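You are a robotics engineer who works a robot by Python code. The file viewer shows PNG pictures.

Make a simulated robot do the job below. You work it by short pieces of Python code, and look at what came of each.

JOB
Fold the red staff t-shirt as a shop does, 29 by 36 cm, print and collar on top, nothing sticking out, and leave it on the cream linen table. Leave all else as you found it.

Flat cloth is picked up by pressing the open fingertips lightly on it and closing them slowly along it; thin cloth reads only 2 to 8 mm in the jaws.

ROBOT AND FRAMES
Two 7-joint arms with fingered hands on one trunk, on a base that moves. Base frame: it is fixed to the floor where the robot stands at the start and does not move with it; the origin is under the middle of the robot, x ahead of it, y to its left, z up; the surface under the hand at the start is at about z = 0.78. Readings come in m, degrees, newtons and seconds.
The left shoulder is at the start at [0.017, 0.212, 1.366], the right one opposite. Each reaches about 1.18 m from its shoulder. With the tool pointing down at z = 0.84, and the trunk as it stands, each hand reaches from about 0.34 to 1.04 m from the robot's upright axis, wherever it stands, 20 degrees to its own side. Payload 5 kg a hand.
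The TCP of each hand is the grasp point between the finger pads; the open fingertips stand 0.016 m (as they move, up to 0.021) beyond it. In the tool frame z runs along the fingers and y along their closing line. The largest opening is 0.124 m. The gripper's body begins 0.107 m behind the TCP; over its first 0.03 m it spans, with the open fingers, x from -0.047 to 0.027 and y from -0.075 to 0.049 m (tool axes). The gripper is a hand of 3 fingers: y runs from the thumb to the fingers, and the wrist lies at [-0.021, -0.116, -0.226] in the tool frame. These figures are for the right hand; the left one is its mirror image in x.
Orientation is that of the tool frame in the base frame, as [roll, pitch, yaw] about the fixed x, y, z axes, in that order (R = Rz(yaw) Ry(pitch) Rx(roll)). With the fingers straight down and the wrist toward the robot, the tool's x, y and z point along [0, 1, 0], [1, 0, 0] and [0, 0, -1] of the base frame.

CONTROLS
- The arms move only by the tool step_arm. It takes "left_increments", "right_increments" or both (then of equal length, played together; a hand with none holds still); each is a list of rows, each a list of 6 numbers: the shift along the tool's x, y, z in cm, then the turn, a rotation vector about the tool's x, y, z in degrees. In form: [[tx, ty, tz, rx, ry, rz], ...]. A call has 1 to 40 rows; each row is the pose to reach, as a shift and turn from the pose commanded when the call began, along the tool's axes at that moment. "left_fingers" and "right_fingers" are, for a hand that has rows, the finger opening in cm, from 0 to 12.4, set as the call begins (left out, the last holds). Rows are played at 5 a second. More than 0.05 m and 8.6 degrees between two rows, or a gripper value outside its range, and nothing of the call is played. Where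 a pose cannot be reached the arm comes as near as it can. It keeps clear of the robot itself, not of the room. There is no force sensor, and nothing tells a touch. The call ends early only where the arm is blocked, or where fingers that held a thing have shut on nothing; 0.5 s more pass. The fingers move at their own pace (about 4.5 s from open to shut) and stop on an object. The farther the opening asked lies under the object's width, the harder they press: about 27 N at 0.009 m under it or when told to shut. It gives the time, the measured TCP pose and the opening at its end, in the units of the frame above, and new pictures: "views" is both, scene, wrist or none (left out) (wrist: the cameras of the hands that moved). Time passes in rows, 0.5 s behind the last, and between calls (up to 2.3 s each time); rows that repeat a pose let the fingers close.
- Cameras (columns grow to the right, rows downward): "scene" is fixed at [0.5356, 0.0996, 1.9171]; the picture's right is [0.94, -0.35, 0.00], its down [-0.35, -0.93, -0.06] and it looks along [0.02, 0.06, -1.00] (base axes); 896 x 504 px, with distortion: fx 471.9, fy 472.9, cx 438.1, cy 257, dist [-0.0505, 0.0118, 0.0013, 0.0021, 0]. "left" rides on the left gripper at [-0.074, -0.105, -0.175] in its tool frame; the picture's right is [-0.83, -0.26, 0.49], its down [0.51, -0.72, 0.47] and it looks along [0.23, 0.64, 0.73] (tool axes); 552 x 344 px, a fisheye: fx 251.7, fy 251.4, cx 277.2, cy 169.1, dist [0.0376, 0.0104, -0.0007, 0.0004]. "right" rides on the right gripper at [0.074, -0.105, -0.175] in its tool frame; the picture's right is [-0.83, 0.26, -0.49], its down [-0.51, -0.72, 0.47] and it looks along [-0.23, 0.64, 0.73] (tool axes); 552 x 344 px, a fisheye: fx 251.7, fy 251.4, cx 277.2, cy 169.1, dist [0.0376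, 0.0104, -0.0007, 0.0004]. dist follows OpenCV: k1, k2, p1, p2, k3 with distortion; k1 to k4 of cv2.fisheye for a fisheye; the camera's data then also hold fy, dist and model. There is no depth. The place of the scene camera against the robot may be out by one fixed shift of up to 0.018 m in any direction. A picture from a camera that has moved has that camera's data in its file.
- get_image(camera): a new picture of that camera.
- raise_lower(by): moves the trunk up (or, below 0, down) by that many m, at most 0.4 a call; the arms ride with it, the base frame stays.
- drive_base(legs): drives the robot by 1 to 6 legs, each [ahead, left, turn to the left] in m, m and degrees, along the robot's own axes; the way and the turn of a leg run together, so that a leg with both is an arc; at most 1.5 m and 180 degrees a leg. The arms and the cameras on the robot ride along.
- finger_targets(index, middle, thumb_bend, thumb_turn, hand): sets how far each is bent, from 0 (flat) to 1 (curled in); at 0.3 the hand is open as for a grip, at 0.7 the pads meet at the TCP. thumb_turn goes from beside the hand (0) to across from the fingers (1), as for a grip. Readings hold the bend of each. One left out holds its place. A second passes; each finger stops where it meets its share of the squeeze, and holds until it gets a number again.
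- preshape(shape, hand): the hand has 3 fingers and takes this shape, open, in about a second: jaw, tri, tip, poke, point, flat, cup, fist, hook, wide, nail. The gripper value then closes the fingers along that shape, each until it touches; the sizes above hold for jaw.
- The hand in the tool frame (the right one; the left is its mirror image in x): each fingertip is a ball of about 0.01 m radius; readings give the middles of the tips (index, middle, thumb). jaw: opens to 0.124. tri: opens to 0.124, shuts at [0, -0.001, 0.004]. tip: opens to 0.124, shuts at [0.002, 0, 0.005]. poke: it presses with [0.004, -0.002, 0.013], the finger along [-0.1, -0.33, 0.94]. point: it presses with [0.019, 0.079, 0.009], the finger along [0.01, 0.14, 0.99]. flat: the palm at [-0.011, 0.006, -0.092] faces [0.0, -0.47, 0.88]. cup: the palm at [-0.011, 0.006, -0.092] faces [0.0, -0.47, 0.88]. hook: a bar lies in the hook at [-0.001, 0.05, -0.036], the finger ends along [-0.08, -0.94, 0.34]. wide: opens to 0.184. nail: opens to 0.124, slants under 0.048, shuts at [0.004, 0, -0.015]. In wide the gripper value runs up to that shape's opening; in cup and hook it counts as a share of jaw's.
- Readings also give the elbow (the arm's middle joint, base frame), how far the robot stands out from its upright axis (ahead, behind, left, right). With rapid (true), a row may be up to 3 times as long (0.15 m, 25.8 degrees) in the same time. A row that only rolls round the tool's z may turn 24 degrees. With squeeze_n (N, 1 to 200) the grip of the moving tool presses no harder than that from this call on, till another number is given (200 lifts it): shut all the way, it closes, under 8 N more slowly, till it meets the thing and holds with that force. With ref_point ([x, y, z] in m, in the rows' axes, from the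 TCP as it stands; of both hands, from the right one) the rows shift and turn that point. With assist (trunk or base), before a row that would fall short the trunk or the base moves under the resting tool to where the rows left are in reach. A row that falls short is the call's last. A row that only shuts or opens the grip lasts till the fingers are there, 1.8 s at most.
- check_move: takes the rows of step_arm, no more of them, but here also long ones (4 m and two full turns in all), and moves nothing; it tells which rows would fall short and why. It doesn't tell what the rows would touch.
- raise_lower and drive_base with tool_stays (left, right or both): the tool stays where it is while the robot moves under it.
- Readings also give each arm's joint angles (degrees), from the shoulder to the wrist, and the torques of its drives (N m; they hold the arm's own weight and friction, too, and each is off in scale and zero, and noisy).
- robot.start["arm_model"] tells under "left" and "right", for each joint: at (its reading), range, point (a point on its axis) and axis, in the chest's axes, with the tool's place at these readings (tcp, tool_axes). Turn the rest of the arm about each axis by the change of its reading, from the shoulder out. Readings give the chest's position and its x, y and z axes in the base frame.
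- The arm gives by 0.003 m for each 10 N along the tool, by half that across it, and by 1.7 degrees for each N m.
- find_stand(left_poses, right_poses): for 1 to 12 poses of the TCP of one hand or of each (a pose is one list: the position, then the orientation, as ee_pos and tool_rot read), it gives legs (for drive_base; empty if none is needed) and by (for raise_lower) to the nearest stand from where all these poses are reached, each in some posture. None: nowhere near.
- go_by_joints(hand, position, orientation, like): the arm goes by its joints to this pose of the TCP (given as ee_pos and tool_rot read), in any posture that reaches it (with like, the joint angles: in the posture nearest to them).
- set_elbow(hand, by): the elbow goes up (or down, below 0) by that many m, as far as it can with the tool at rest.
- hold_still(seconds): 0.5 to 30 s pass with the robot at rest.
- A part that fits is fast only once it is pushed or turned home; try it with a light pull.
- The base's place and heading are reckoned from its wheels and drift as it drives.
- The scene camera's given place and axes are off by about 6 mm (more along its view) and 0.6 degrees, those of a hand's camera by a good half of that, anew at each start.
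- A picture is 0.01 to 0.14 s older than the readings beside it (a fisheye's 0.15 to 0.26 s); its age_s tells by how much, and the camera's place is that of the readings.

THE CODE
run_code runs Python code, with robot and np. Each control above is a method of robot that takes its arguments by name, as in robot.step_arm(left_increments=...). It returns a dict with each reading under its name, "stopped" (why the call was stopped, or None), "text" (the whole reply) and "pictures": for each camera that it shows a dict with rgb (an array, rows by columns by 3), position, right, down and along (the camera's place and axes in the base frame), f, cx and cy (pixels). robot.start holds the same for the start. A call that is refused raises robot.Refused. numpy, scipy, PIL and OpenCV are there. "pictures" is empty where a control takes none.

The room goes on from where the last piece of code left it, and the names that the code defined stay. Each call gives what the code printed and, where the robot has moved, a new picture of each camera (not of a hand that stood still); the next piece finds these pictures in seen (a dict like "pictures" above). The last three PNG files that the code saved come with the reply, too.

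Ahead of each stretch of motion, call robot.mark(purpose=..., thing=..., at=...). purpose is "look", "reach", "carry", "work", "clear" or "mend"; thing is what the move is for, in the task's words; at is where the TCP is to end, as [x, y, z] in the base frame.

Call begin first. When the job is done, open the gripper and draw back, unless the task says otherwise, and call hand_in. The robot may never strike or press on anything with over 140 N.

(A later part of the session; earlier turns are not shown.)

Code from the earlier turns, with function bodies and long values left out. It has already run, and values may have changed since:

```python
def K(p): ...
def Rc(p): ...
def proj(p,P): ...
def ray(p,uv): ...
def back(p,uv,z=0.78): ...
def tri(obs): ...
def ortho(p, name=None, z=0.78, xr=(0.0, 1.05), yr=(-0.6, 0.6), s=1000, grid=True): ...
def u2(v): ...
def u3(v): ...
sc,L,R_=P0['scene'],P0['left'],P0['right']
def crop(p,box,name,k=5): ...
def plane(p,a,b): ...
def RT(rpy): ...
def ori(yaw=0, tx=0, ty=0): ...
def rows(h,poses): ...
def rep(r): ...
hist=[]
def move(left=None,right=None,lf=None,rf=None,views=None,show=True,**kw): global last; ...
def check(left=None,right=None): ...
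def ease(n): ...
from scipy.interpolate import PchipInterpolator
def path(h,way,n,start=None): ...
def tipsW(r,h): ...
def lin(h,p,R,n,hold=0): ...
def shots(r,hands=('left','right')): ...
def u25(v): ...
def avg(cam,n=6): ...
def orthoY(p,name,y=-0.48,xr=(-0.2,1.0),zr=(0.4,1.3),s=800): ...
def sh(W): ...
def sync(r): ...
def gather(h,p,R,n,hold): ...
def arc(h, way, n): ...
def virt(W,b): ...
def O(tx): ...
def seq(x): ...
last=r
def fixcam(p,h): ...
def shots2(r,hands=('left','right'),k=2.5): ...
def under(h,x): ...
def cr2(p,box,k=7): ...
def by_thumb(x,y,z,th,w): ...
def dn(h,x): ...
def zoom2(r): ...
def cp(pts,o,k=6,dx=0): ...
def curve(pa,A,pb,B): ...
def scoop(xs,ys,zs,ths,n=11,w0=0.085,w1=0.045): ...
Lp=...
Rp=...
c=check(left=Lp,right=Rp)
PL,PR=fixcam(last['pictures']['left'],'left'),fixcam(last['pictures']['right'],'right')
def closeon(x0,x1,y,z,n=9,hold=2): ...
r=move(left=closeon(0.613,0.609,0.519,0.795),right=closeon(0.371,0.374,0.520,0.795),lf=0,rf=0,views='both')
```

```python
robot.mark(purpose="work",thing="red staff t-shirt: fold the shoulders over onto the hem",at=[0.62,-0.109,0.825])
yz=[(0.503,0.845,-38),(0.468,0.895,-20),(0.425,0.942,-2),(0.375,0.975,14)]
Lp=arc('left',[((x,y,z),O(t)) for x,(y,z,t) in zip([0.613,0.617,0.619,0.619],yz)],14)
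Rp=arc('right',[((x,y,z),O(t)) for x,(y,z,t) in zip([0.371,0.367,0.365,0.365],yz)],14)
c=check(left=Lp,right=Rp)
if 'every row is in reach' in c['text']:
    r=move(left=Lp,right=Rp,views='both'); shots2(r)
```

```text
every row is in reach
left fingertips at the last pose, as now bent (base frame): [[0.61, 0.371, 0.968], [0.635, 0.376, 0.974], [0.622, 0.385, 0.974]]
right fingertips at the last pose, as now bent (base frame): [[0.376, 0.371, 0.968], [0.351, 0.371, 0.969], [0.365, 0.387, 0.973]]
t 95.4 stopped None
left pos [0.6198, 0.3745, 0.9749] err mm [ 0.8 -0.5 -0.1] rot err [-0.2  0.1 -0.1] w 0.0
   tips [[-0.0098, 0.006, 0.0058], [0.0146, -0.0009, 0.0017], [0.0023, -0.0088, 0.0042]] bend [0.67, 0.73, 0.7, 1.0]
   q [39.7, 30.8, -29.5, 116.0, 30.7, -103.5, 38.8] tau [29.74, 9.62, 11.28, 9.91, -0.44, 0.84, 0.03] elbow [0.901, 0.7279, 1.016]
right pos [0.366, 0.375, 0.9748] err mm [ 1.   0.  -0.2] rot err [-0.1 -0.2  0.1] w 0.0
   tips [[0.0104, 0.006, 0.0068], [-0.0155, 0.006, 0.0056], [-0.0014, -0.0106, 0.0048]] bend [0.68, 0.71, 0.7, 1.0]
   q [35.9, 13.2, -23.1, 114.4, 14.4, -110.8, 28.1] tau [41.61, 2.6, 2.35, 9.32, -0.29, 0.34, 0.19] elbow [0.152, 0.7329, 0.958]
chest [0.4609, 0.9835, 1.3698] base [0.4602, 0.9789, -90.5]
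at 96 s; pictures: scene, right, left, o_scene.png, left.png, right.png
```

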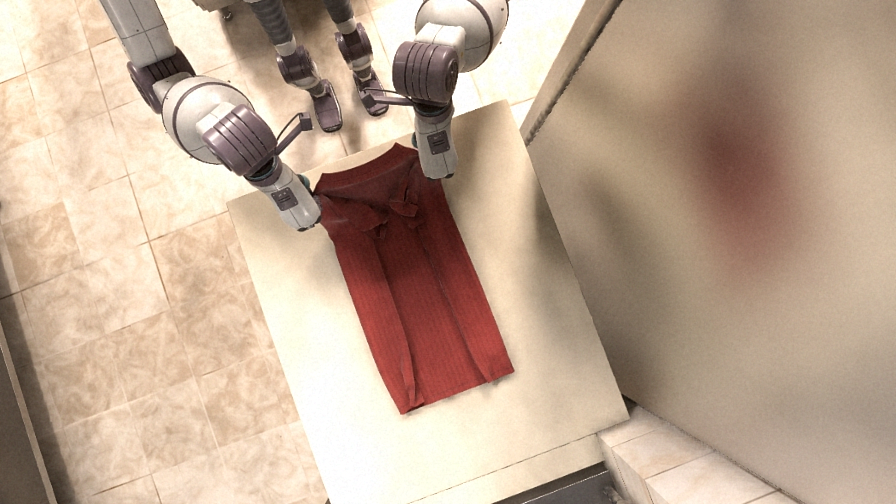

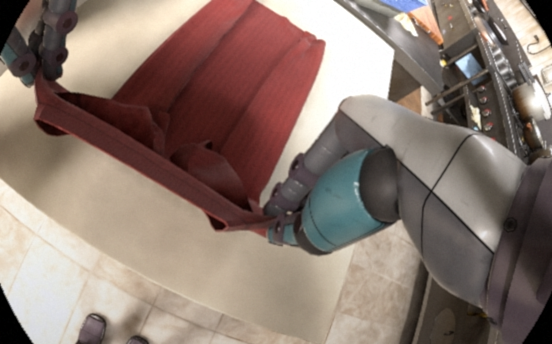

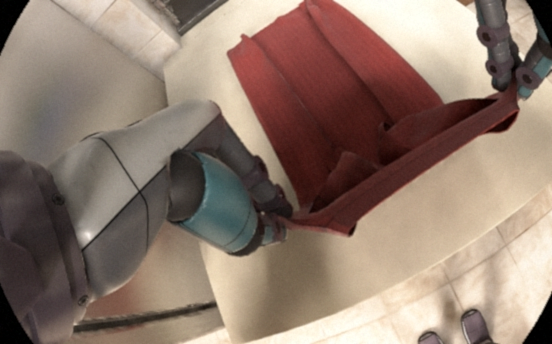

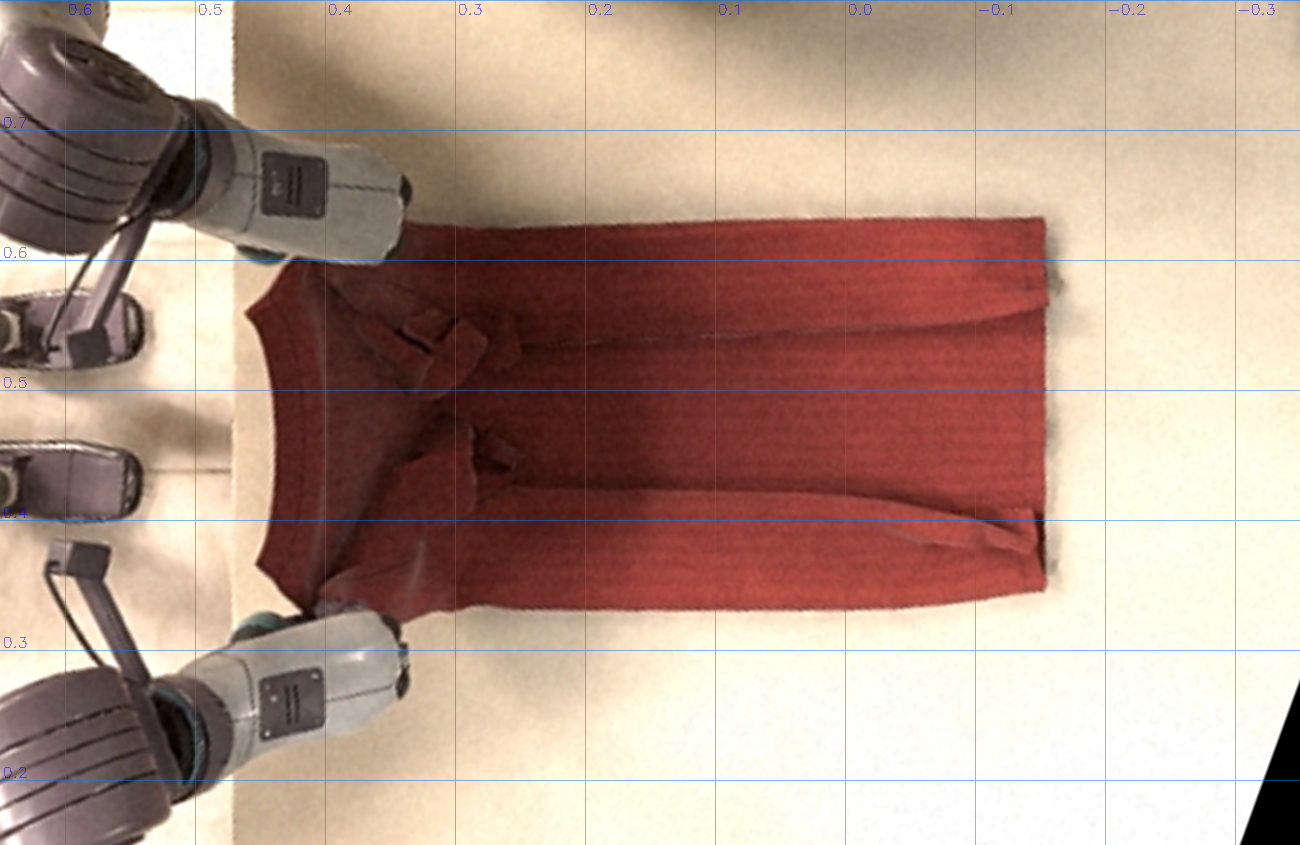

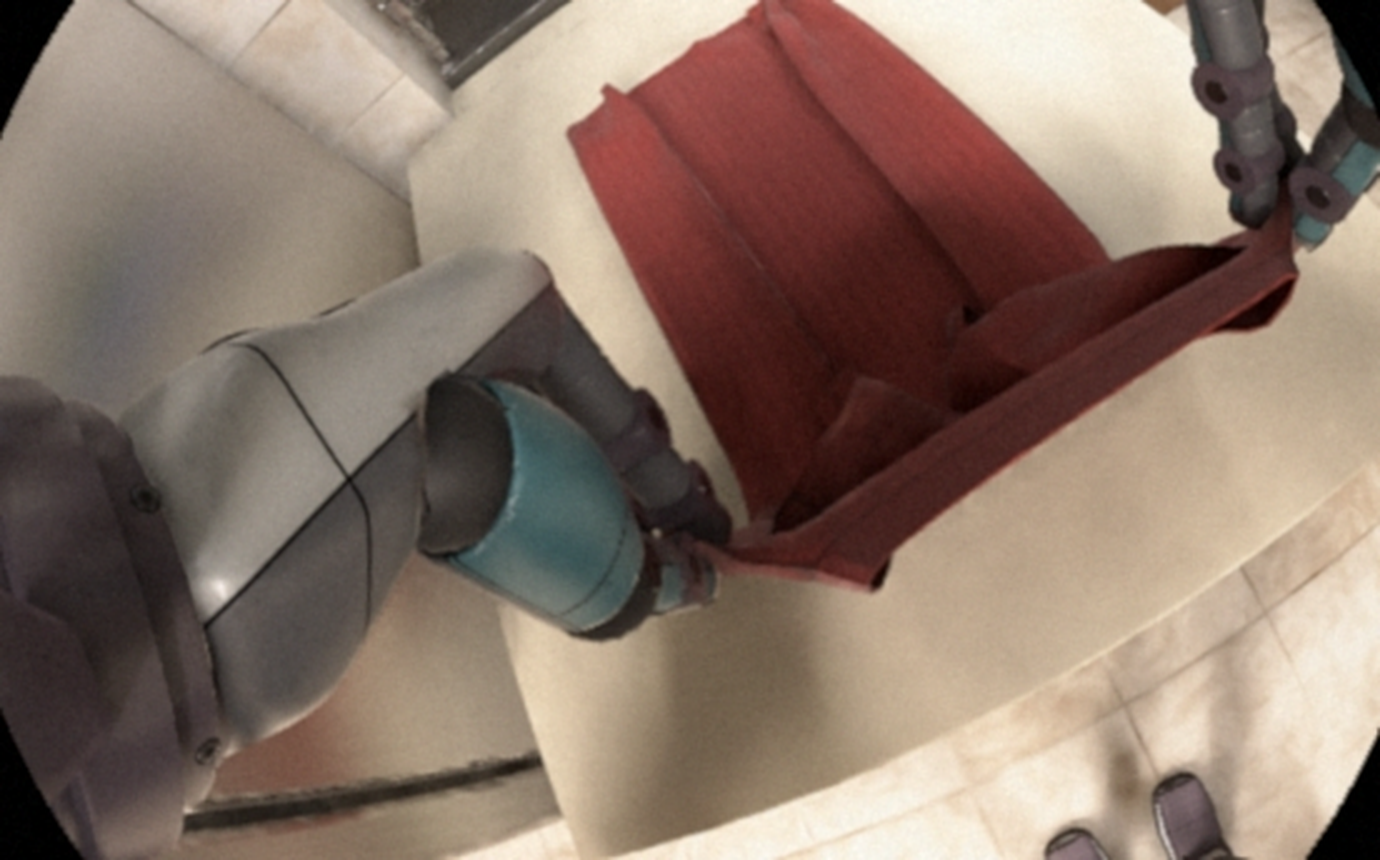

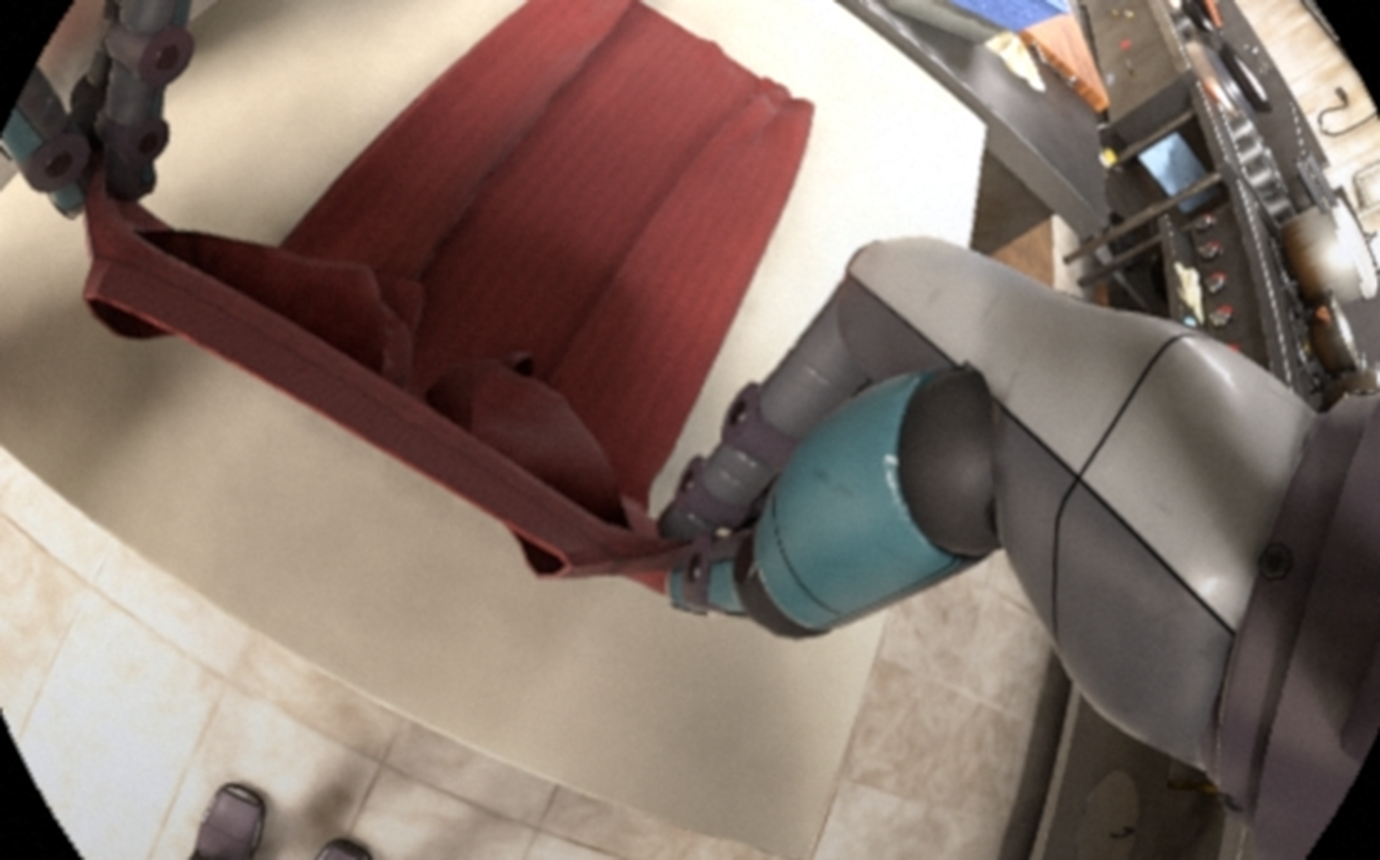

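```python
r=robot.set_elbow(hand='left',by=-0.058); last=r; rep(r); print(r['stands out'])
if r['left_elbow'][0]<0.82 and not r['stopped']:
    r=robot.drive_base(legs=[[0.305,0,0]]); last=r; sync(r); rep(r); print(r['stands out'])
    for h in ('left','right'): r['pictures'][h]=robot.get_image(camera=h)['pictures'][h]
    shots2(r)
```

```text
t 97.8 stopped None
left pos [0.6193, 0.3743, 0.9748] err mm [ 0.3 -0.7 -0.2] rot err [-0.2  0.2  0. ] w 0.0
   tips [[-0.0098, 0.006, 0.0058], [0.0146, -0.0009, 0.0017], [0.0023, -0.0088, 0.0042]] bend [0.67, 0.73, 0.7, 1.0]
   q [34.0, 19.0, -18.0, 115.9, 19.3, -109.3, 25.8] tau [29.54, 6.76, 6.69, 11.56, -0.29, 0.78, 0.13] elbow [0.816, 0.7469, 0.9621]
right pos [0.3661, 0.3752, 0.9748] err mm [ 1.1  0.2 -0.2] rot err [-0.1 -0.2  0.1] w 0.0
   tips [[0.0104, 0.006, 0.0068], [-0.0155, 0.006, 0.0056], [-0.0014, -0.0106, 0.0048]] bend [0.68, 0.71, 0.7, 1.0]
   q [35.9, 13.2, -23.1, 114.4, 14.4, -110.7, 28.1] tau [41.25, 1.9, 2.62, 9.02, -0.26, 0.37, 0.23] elbow [0.152, 0.7342, 0.9581]
chest [0.461, 0.9838, 1.3699] base [0.4602, 0.9789, -90.5]
[0.68, 0.26, 0.44, 0.39]
t 100.8 stopped None
left pos [0.6212, 0.0638, 0.9753] err mm [0. 0. 0.] rot err [0. 0. 0.] w 0.0
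   tips [[-0.0098, 0.006, 0.0058], [0.0146, -0.0009, 0.0017], [0.0023, -0.0088, 0.0042]] bend [0.67, 0.73, 0.7, 1.0]
   q [34.1, 19.0, -18.2, 115.8, 19.2, -109.4, 25.8] tau [28.36, 6.39, 6.76, 11.78, -0.3, 0.97, 0.01] elbow [0.817, 0.4358, 0.963]
right pos [0.3683, 0.0635, 0.9755] err mm [0. 0. 0.] rot err [0. 0. 0.] w 0.0
   tips [[0.0104, 0.006, 0.0068], [-0.0155, 0.006, 0.0056], [-0.0014, -0.0106, 0.0048]] bend [0.68, 0.71, 0.7, 1.0]
   q [36.2, 13.1, -23.3, 114.2, 14.4, -111.1, 28.0] tau [41.96, 1.7, 2.33, 9.06, -0.29, 0.39, 0.25] elbow [0.1539, 0.4192, 0.959]
chest [0.4613, 0.6731, 1.3697] base [0.4619, 0.6725, -90.1]
[0.68, 0.26, 0.44, 0.39]
at 101 s; pictures: scene, right, left, o_scene.png, left.png, right.png
```

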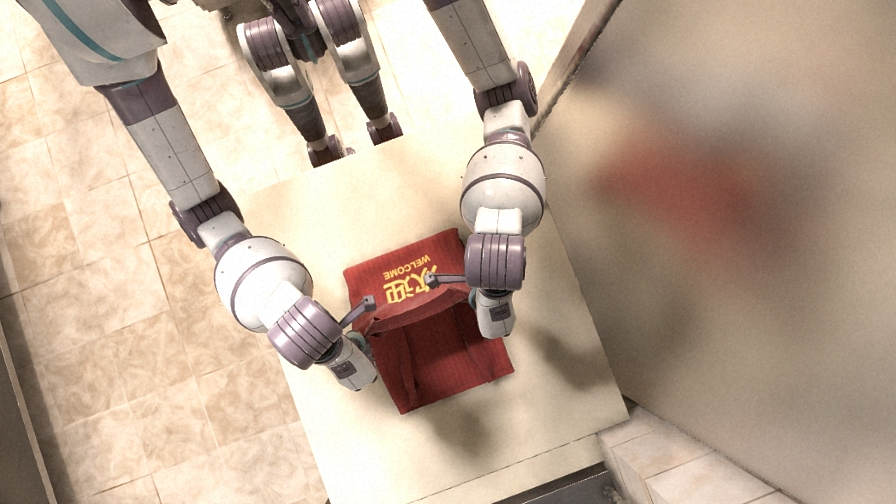

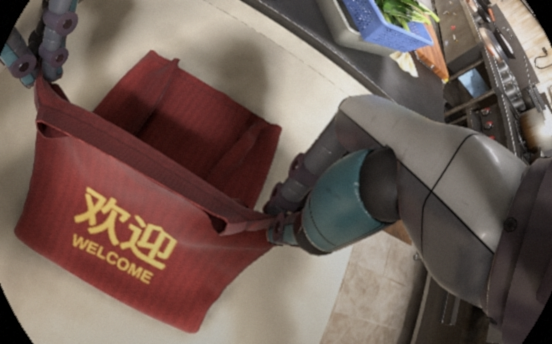

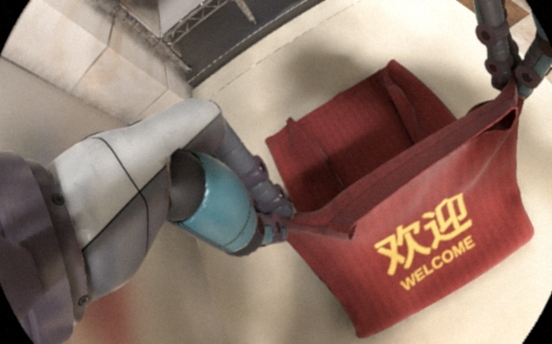

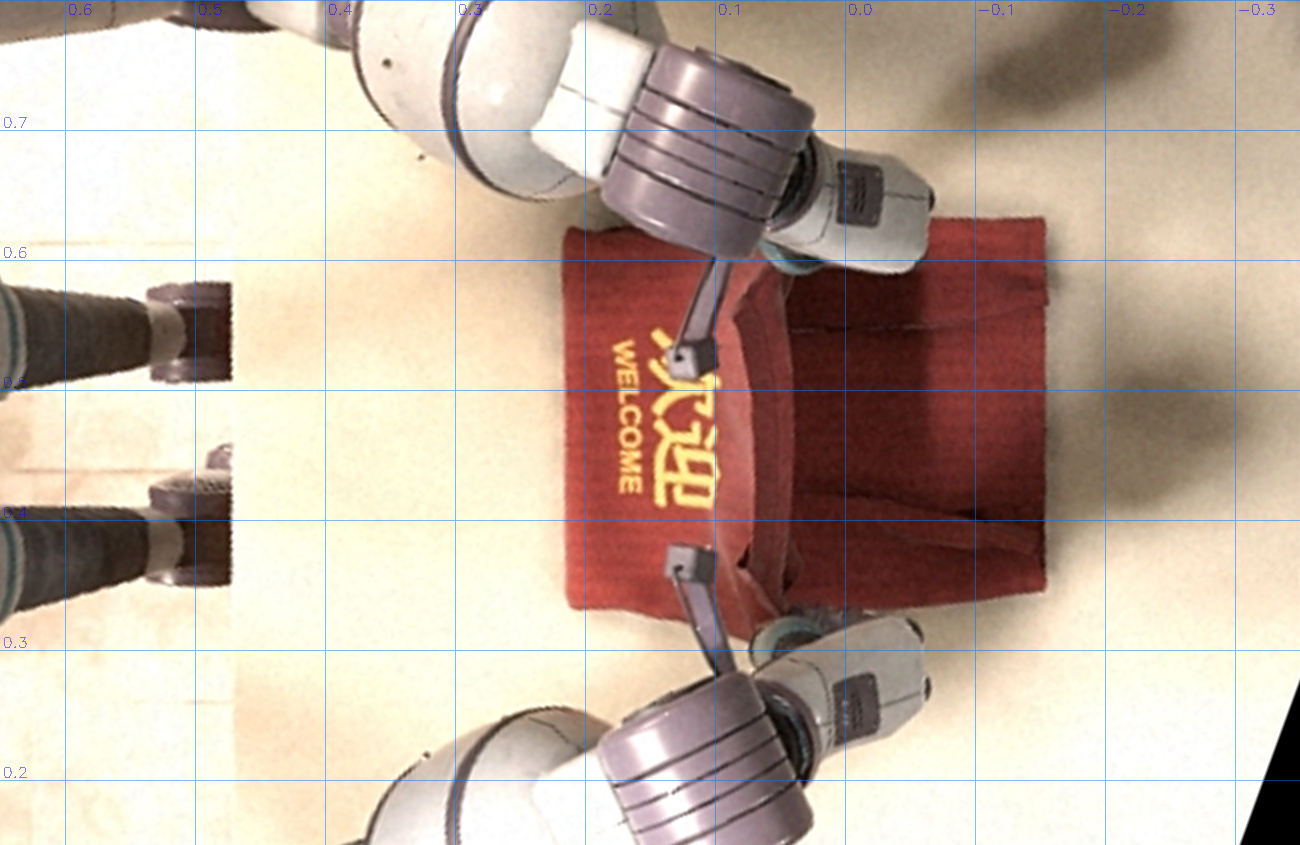

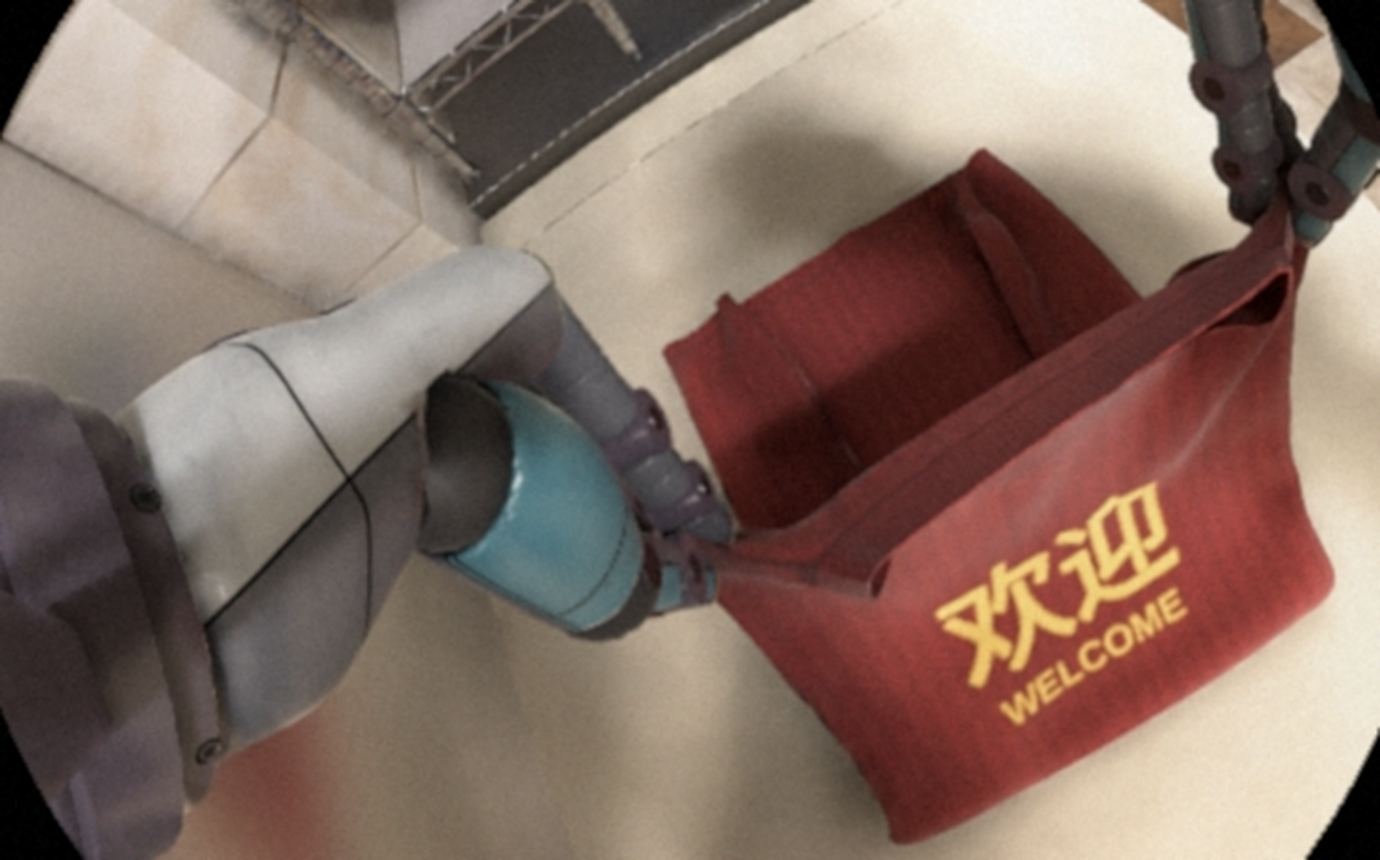

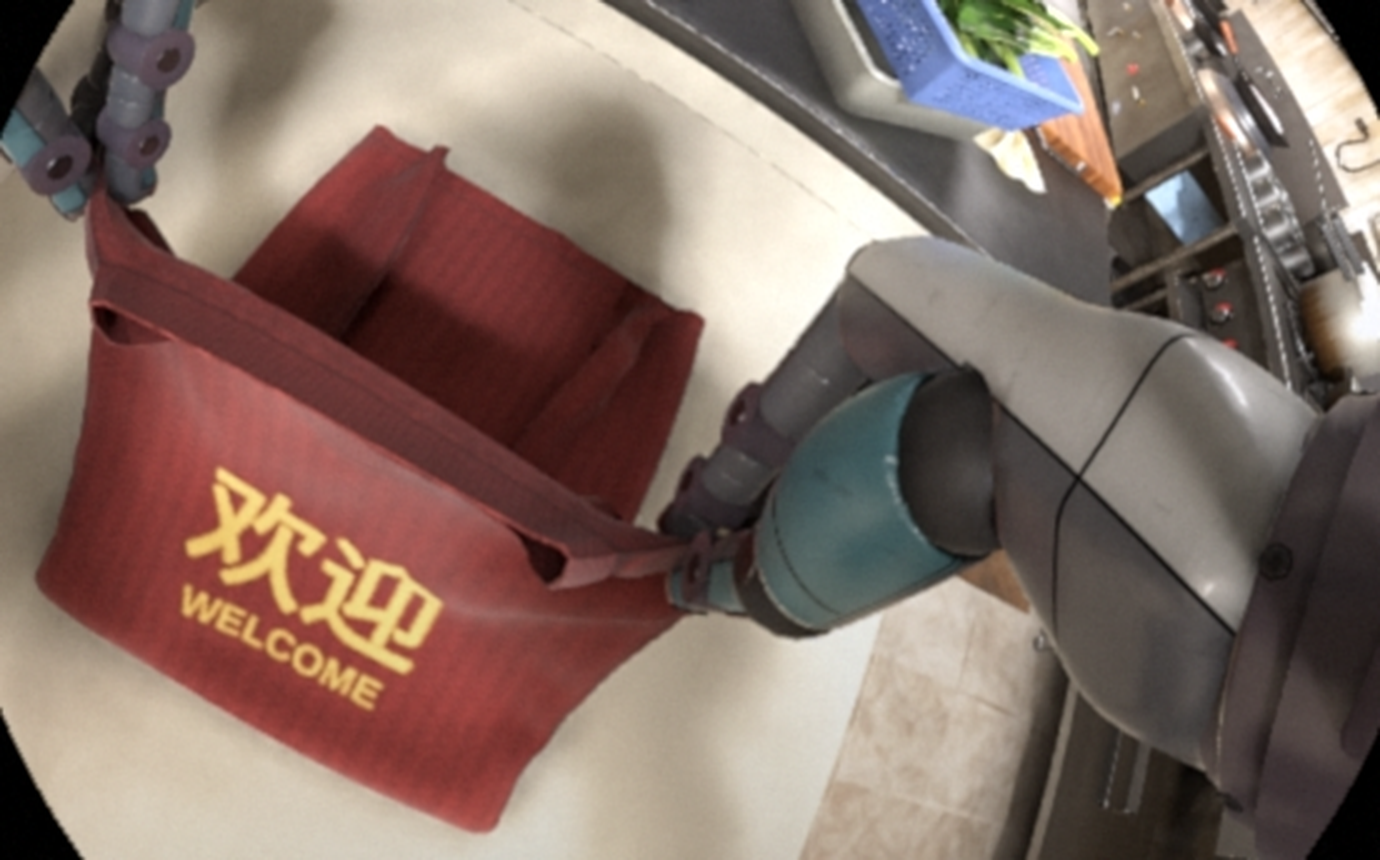

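```python
def at(t,h): 
    return min([q for q in hist if h in q['pictures']],key=lambda q:abs(q['clock']-t))['pictures'][h]
def line2d(p,uv,off=(0,0)):
    d=ray(p,uv).sum(0)[:2]; d/=np.linalg.norm(d); return p['position'][:2]+off,d
Ls=[line2d(L,u3([(135,10),(835,580)]),(0.011,0.025)),line2d(at(16.8,'left'),u25([(228,10),(400,268)]),(0.011,0.025)),
    line2d(at(81.9,'left'),u25([(80,30),(160,350)])),line2d(at(95.4,'left'),u25([(200,815),(530,765)])),line2d(sc,u2([(1238,2),(1075,250)]),(0.011,0.025))]
A_=sum(np.eye(2)-np.outer(d,d) for c,d in Ls); b_=sum((np.eye(2)-np.outer(d,d))@c for c,d in Ls); H=np.linalg.solve(A_,b_)
print('handle (arm frame)',H,[round(abs(np.cross(H-c,d)),4) for c,d in Ls])
PL,PR=fixcam(last['pictures']['left'],'left'),fixcam(last['pictures']['right'],'right')
for k,(a,b) in {'collar far':((878,597),(95,300)),'collar near':((1290,270),(555,588)),'hem far':((665,350),(380,125)),'hem near':((985,150),(703,317)),'fold far':((900,843),(38,582)),'fold near':((1333,585),(490,832)),'E':((1183,590),(378,695))}.items():
    X,res=tri([(PL,u25(a)),(PR,u25(b))]); print(k,X.round(4),np.round(res,4))
crop(last['pictures']['scene'],(440,20,640,200),'c1.png',5)
```

```text
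handle (arm frame) [0.90999141 0.40555457] [np.float64(0.0034), np.float64(0.0012), np.float64(0.0), np.float64(0.0013), np.float64(0.0036)]
collar far [0.5646 0.1071 1.009 ] [0.0019 0.0019]
collar near [0.4153 0.0986 1.0039] [0.0042 0.0042]
hem far [ 0.6327 -0.1065  0.8337] [0.0006 0.0006]
hem near [ 0.3826 -0.1114  0.8315] [0.0018 0.0018]
fold far [0.6283 0.2211 0.8351] [0.0034 0.0034]
fold near [0.3569 0.2226 0.8061] [0.0013 0.0013]
E [0.4442 0.173  0.8316] [0.0029 0.0029]
at 101 s; pictures: c1.png
```

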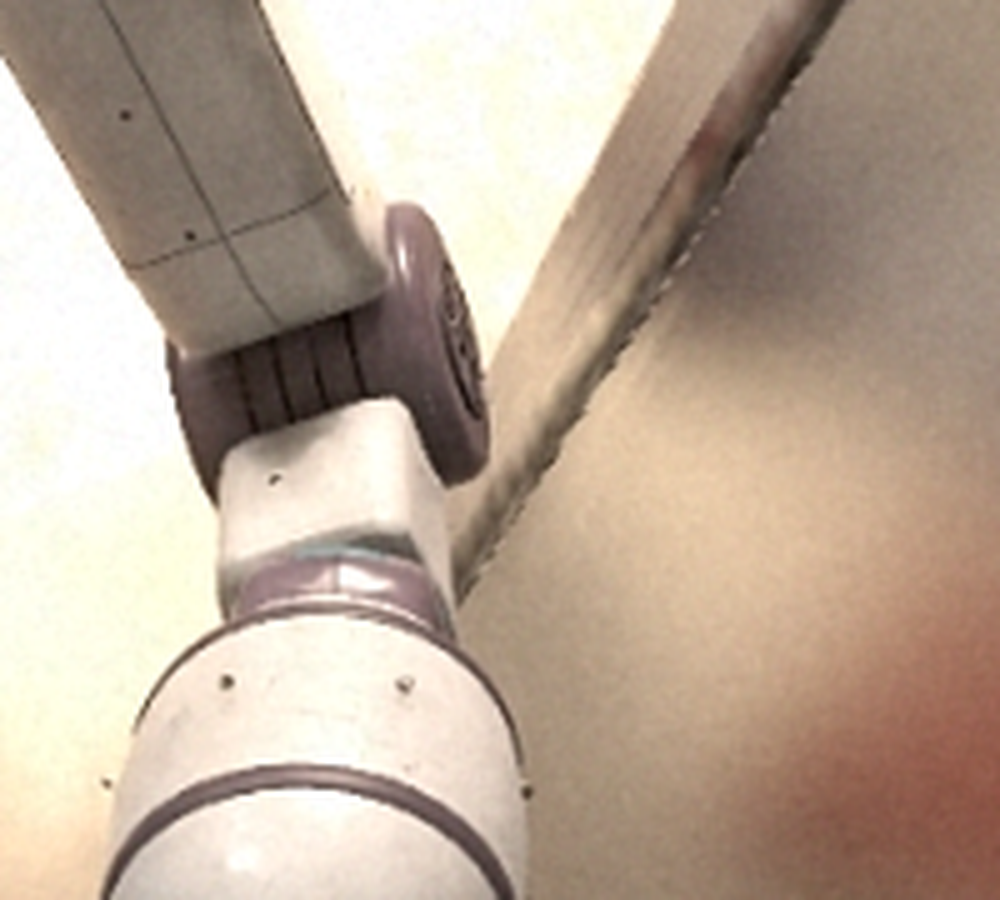

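```python
r=robot.drive_base(legs=[[0.01,-0.07,0]],tool_stays='both'); last=r; sync(r); rep(r); print(r['stands out'])
def desc(yend,T=38):
    yz=[(0.018,0.945,20),(-0.03,0.905,27),(-0.07,0.87,33),(yend,0.845,T)]
    return (arc('left',[((x,y,z),O(t)) for x,(y,z,t) in zip([0.622,0.623,0.623,0.623],yz)],14),
            arc('right',[((x,y,z),O(t)) for x,(y,z,t) in zip([0.367,0.366,0.365,0.365],yz)],14))
Lp,Rp=desc(-0.098); c=check(left=Lp,right=Rp)
```

```text
t 103.3 stopped None
left pos [0.6204, 0.0632, 0.9746] err mm [0. 0. 0.] rot err [0. 0. 0.] w 0.0
   tips [[-0.0098, 0.006, 0.0058], [0.0146, -0.0009, 0.0017], [0.0023, -0.0088, 0.0042]] bend [0.67, 0.73, 0.7, 1.0]
   q [31.0, 24.0, -12.0, 117.2, 23.9, -107.9, 22.1] tau [27.21, 9.99, 7.45, 11.71, -0.08, 0.77, 0.03] elbow [0.7891, 0.4531, 0.9669]
right pos [0.3682, 0.0635, 0.9755] err mm [0. 0. 0.] rot err [0. 0. 0.] w 0.0
   tips [[0.0104, 0.006, 0.0068], [-0.0155, 0.006, 0.0056], [-0.0014, -0.0106, 0.0048]] bend [0.68, 0.71, 0.7, 1.0]
   q [37.3, 8.0, -28.6, 113.1, 9.9, -112.5, 31.8] tau [42.95, -2.14, 2.11, 9.58, -0.35, 0.23, 0.24] elbow [0.128, 0.4001, 0.956]
chest [0.3905, 0.6626, 1.3697] base [0.3954, 0.6589, -90.2]
[0.67, 0.26, 0.48, 0.34]
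every row is in reach
left fingertips at the last pose, as now bent (base frame): [[0.613, -0.098, 0.837], [0.638, -0.095, 0.845], [0.625, -0.088, 0.848]]
right fingertips at the last pose, as now bent (base frame): [[0.374, -0.099, 0.836], [0.349, -0.099, 0.837], [0.363, -0.086, 0.848]]
at 104 s; pictures: scene
```

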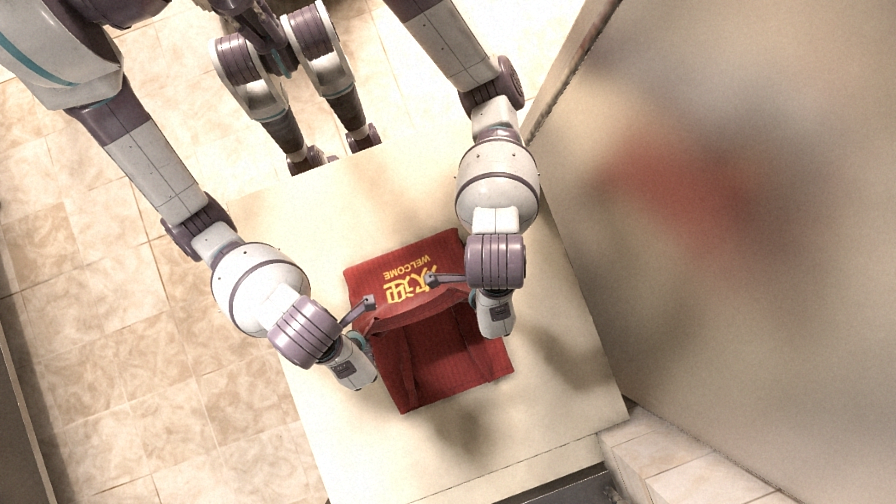

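```python
Lp,Rp=desc(-0.092)
r=move(left=Lp,right=Rp,views='both'); shots2(r)
```

```text
t 108.2 stopped None
left pos [0.6232, -0.0917, 0.8459] err mm [0.2 0.3 0.9] rot err [-0.  -0.1  0. ] w 0.0
   tips [[-0.0098, 0.006, 0.0058], [0.0146, -0.0009, 0.0017], [0.0023, -0.0088, 0.0042]] bend [0.67, 0.73, 0.7, 1.0]
   q [53.8, 14.7, -20.5, 61.4, 24.9, -100.9, 10.5] tau [43.6, 6.88, 6.02, 14.19, 0.18, 0.1, -0.01] elbow [0.7092, 0.2969, 1.051]
right pos [0.364, -0.0917, 0.845] err mm [-1.   0.3  0. ] rot err [ 0.  -0.1  0.2] w 0.0
   tips [[0.0104, 0.006, 0.0068], [-0.0155, 0.006, 0.0056], [-0.0009, -0.0102, 0.005]] bend [0.68, 0.71, 0.7, 1.0]
   q [63.0, 8.7, -47.8, 56.4, 41.2, -94.0, 31.5] tau [62.91, -1.1, 5.05, 8.38, 0.11, -0.19, 0.17] elbow [0.1302, 0.2498, 1.0961]
chest [0.3895, 0.6627, 1.3696] base [0.3952, 0.6589, -90.2]
at 109 s; pictures: scene, right, left, o_scene.png, left.png, right.png
```

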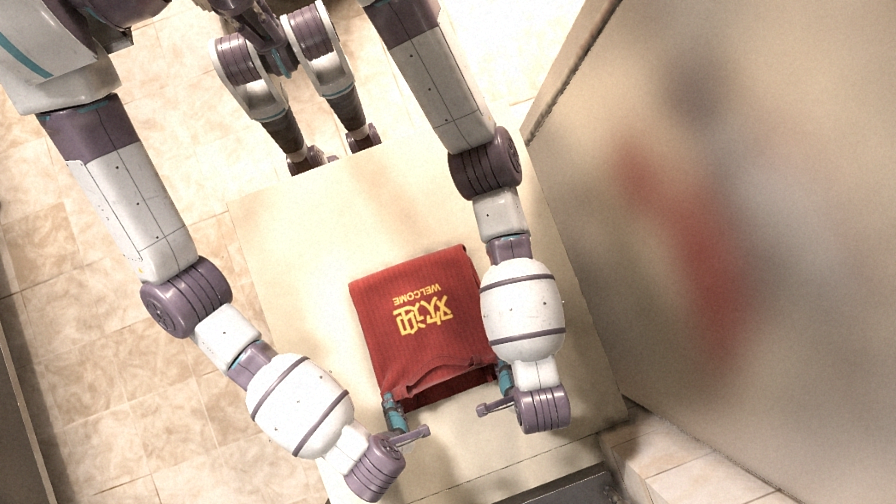

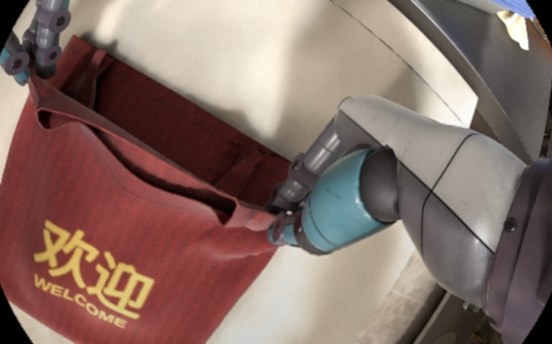

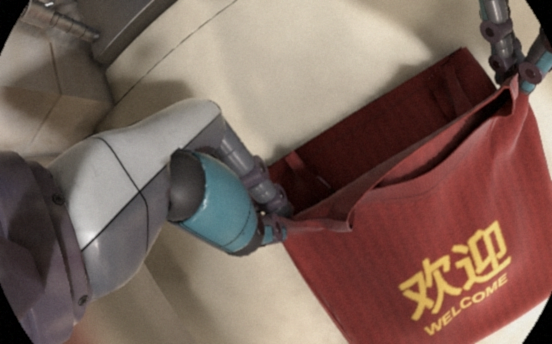

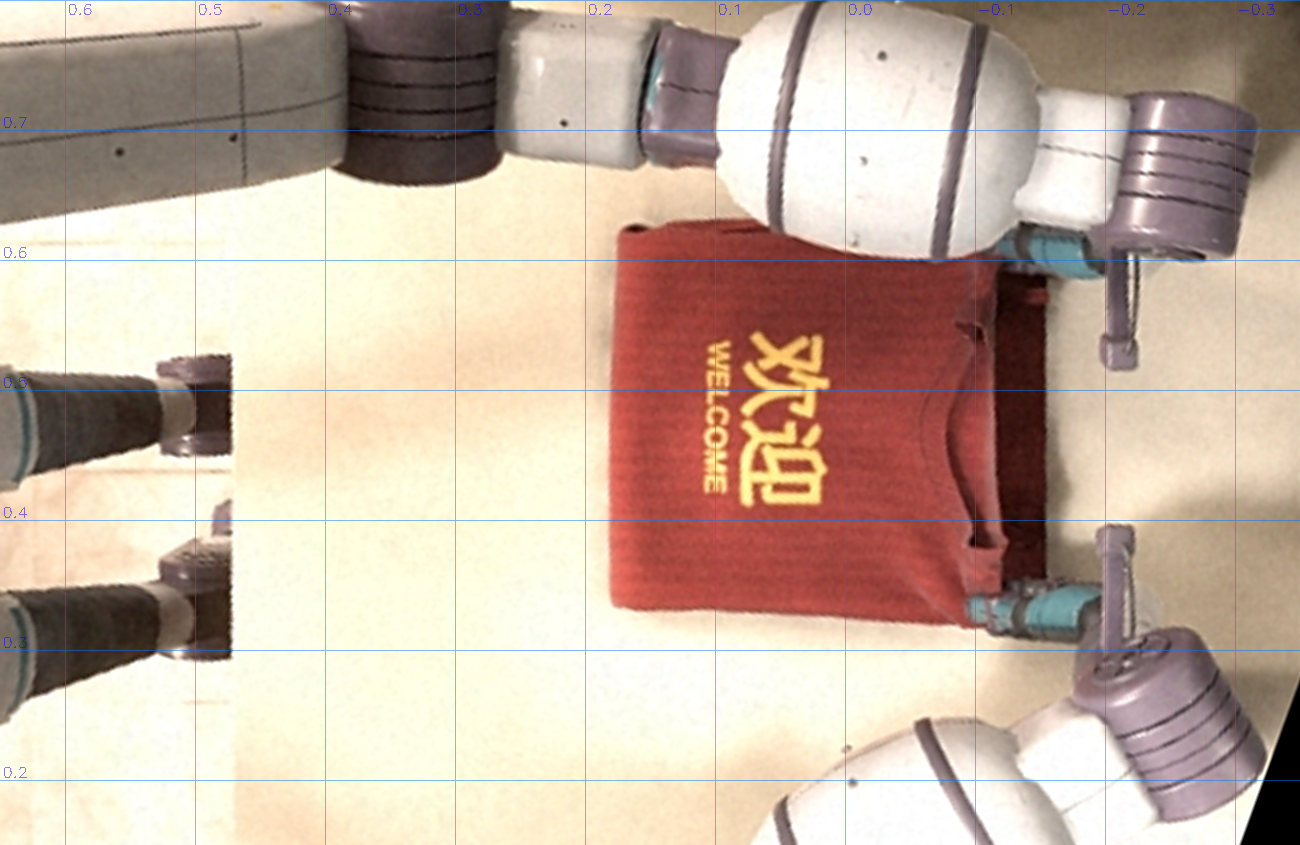

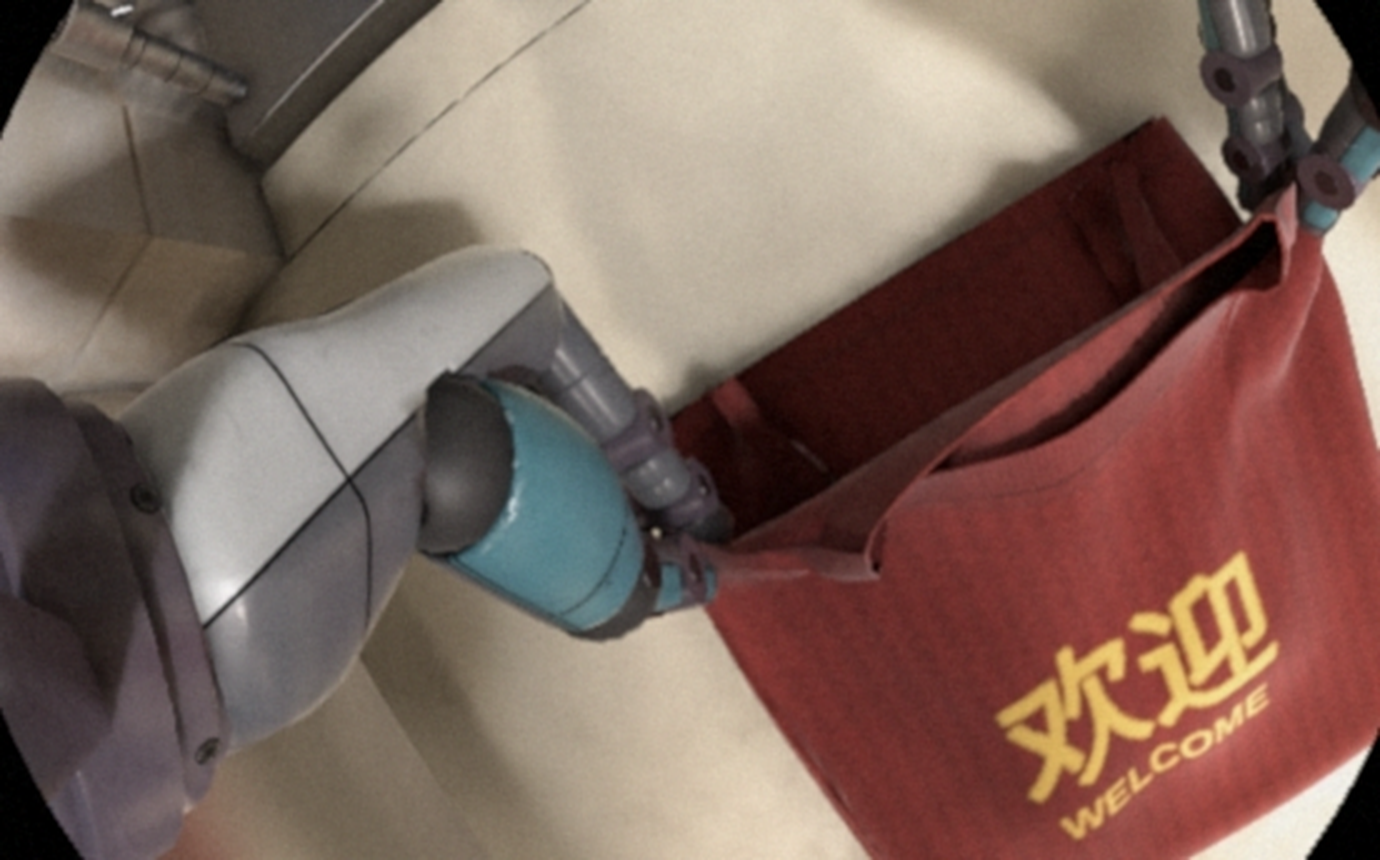

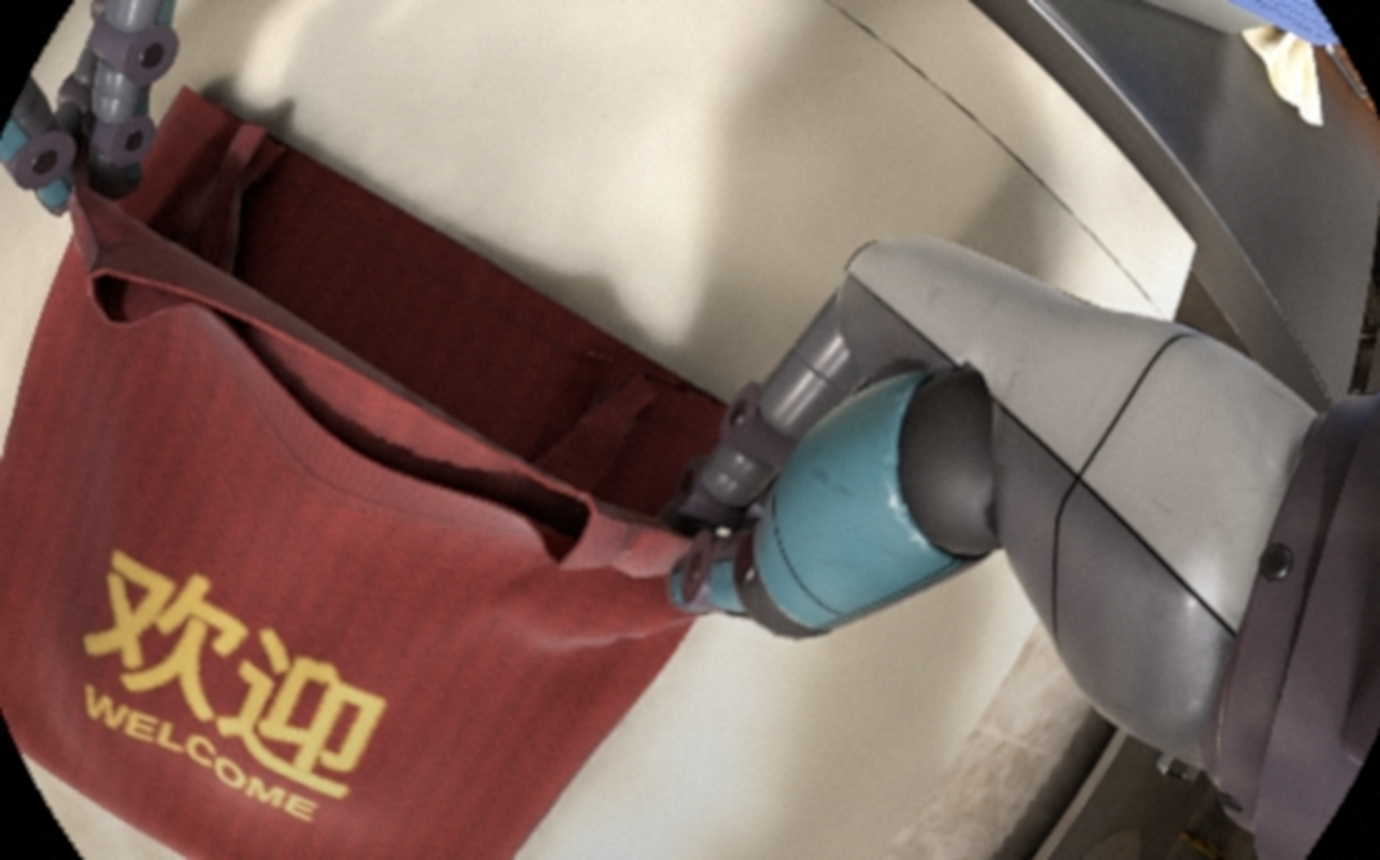

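```python
PL,PR=fixcam(last['pictures']['left'],'left'),fixcam(last['pictures']['right'],'right')
print('hem near (L)',back(PL,u25((1160,118)),0.795),'hem far (R)',back(PR,u25((185,88)),0.795))
print('hem mid',back(PL,u25((920,262)),0.787),back(PR,u25((450,238)),0.787))
for k,(a,b) in {'collar far':((878,575),(92,275)),'collar near':((1278,222),(590,497)),'print top 1':((1000,712),(115,552)),'print top 2':((1243,553),(383,700))}.items():
    X,res=tri([(PL,u25(a)),(PR,u25(b))]); print(k,X.round(4),np.round(res,4))
ortho(PL,'oL.png',z=0.79,xr=(0.25,0.75),yr=(-0.25,0.25),s=1600)
ortho(PR,'oR.png',z=0.79,xr=(0.25,0.75),yr=(-0.25,0.25),s=1600)
for T in (45,52):
    check(left=[((0.627,-0.122,0.83),O(T)),((0.627,-0.16,0.845),O(T-8))],right=[((0.367,-0.122,0.83),O(T)),((0.367,-0.16,0.845),O(T-8))])
```

```text
hem near (L) [[ 0.36506423 -0.13718341  0.795     ]] hem far (R) [[ 0.65464892 -0.1341564   0.795     ]]
hem mid [[ 0.4939014  -0.13821549  0.787     ]] [[ 0.50674808 -0.13890729  0.787     ]]
collar far [ 0.5638 -0.0704  0.8964] [0.0018 0.0018]
collar near [ 0.415  -0.0903  0.888 ] [0.0021 0.0021]
print top 1 [0.5546 0.0261 0.8365] [0.0035 0.0035]
print top 2 [0.4369 0.0308 0.8194] [0.0015 0.0015]
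every row is in reach
left fingertips at the last pose, as now bent (base frame): [[0.617, -0.161, 0.837], [0.642, -0.157, 0.845], [0.629, -0.15, 0.848]]
right fingertips at the last pose, as now bent (base frame): [[0.376, -0.161, 0.836], [0.351, -0.162, 0.837], [0.365, -0.149, 0.847]]
right hand would fall short: row 1, 2 (row 1: the arm is stretched; short by 0.006 m and 3.0 degrees; the last pose is in reach with the trunk moved by -0.15 m; with assist the robot looks for a place from which the rows are in reach)
left fingertips at the last pose, as now bent (base frame): [[0.617, -0.16, 0.837], [0.642, -0.157, 0.845], [0.629, -0.15, 0.849]]
right fingertips at the last pose, as now bent (base frame): [[0.376, -0.16, 0.836], [0.351, -0.161, 0.837], [0.365, -0.149, 0.848]]
at 109 s; pictures: scene, oL.png, oR.png
```

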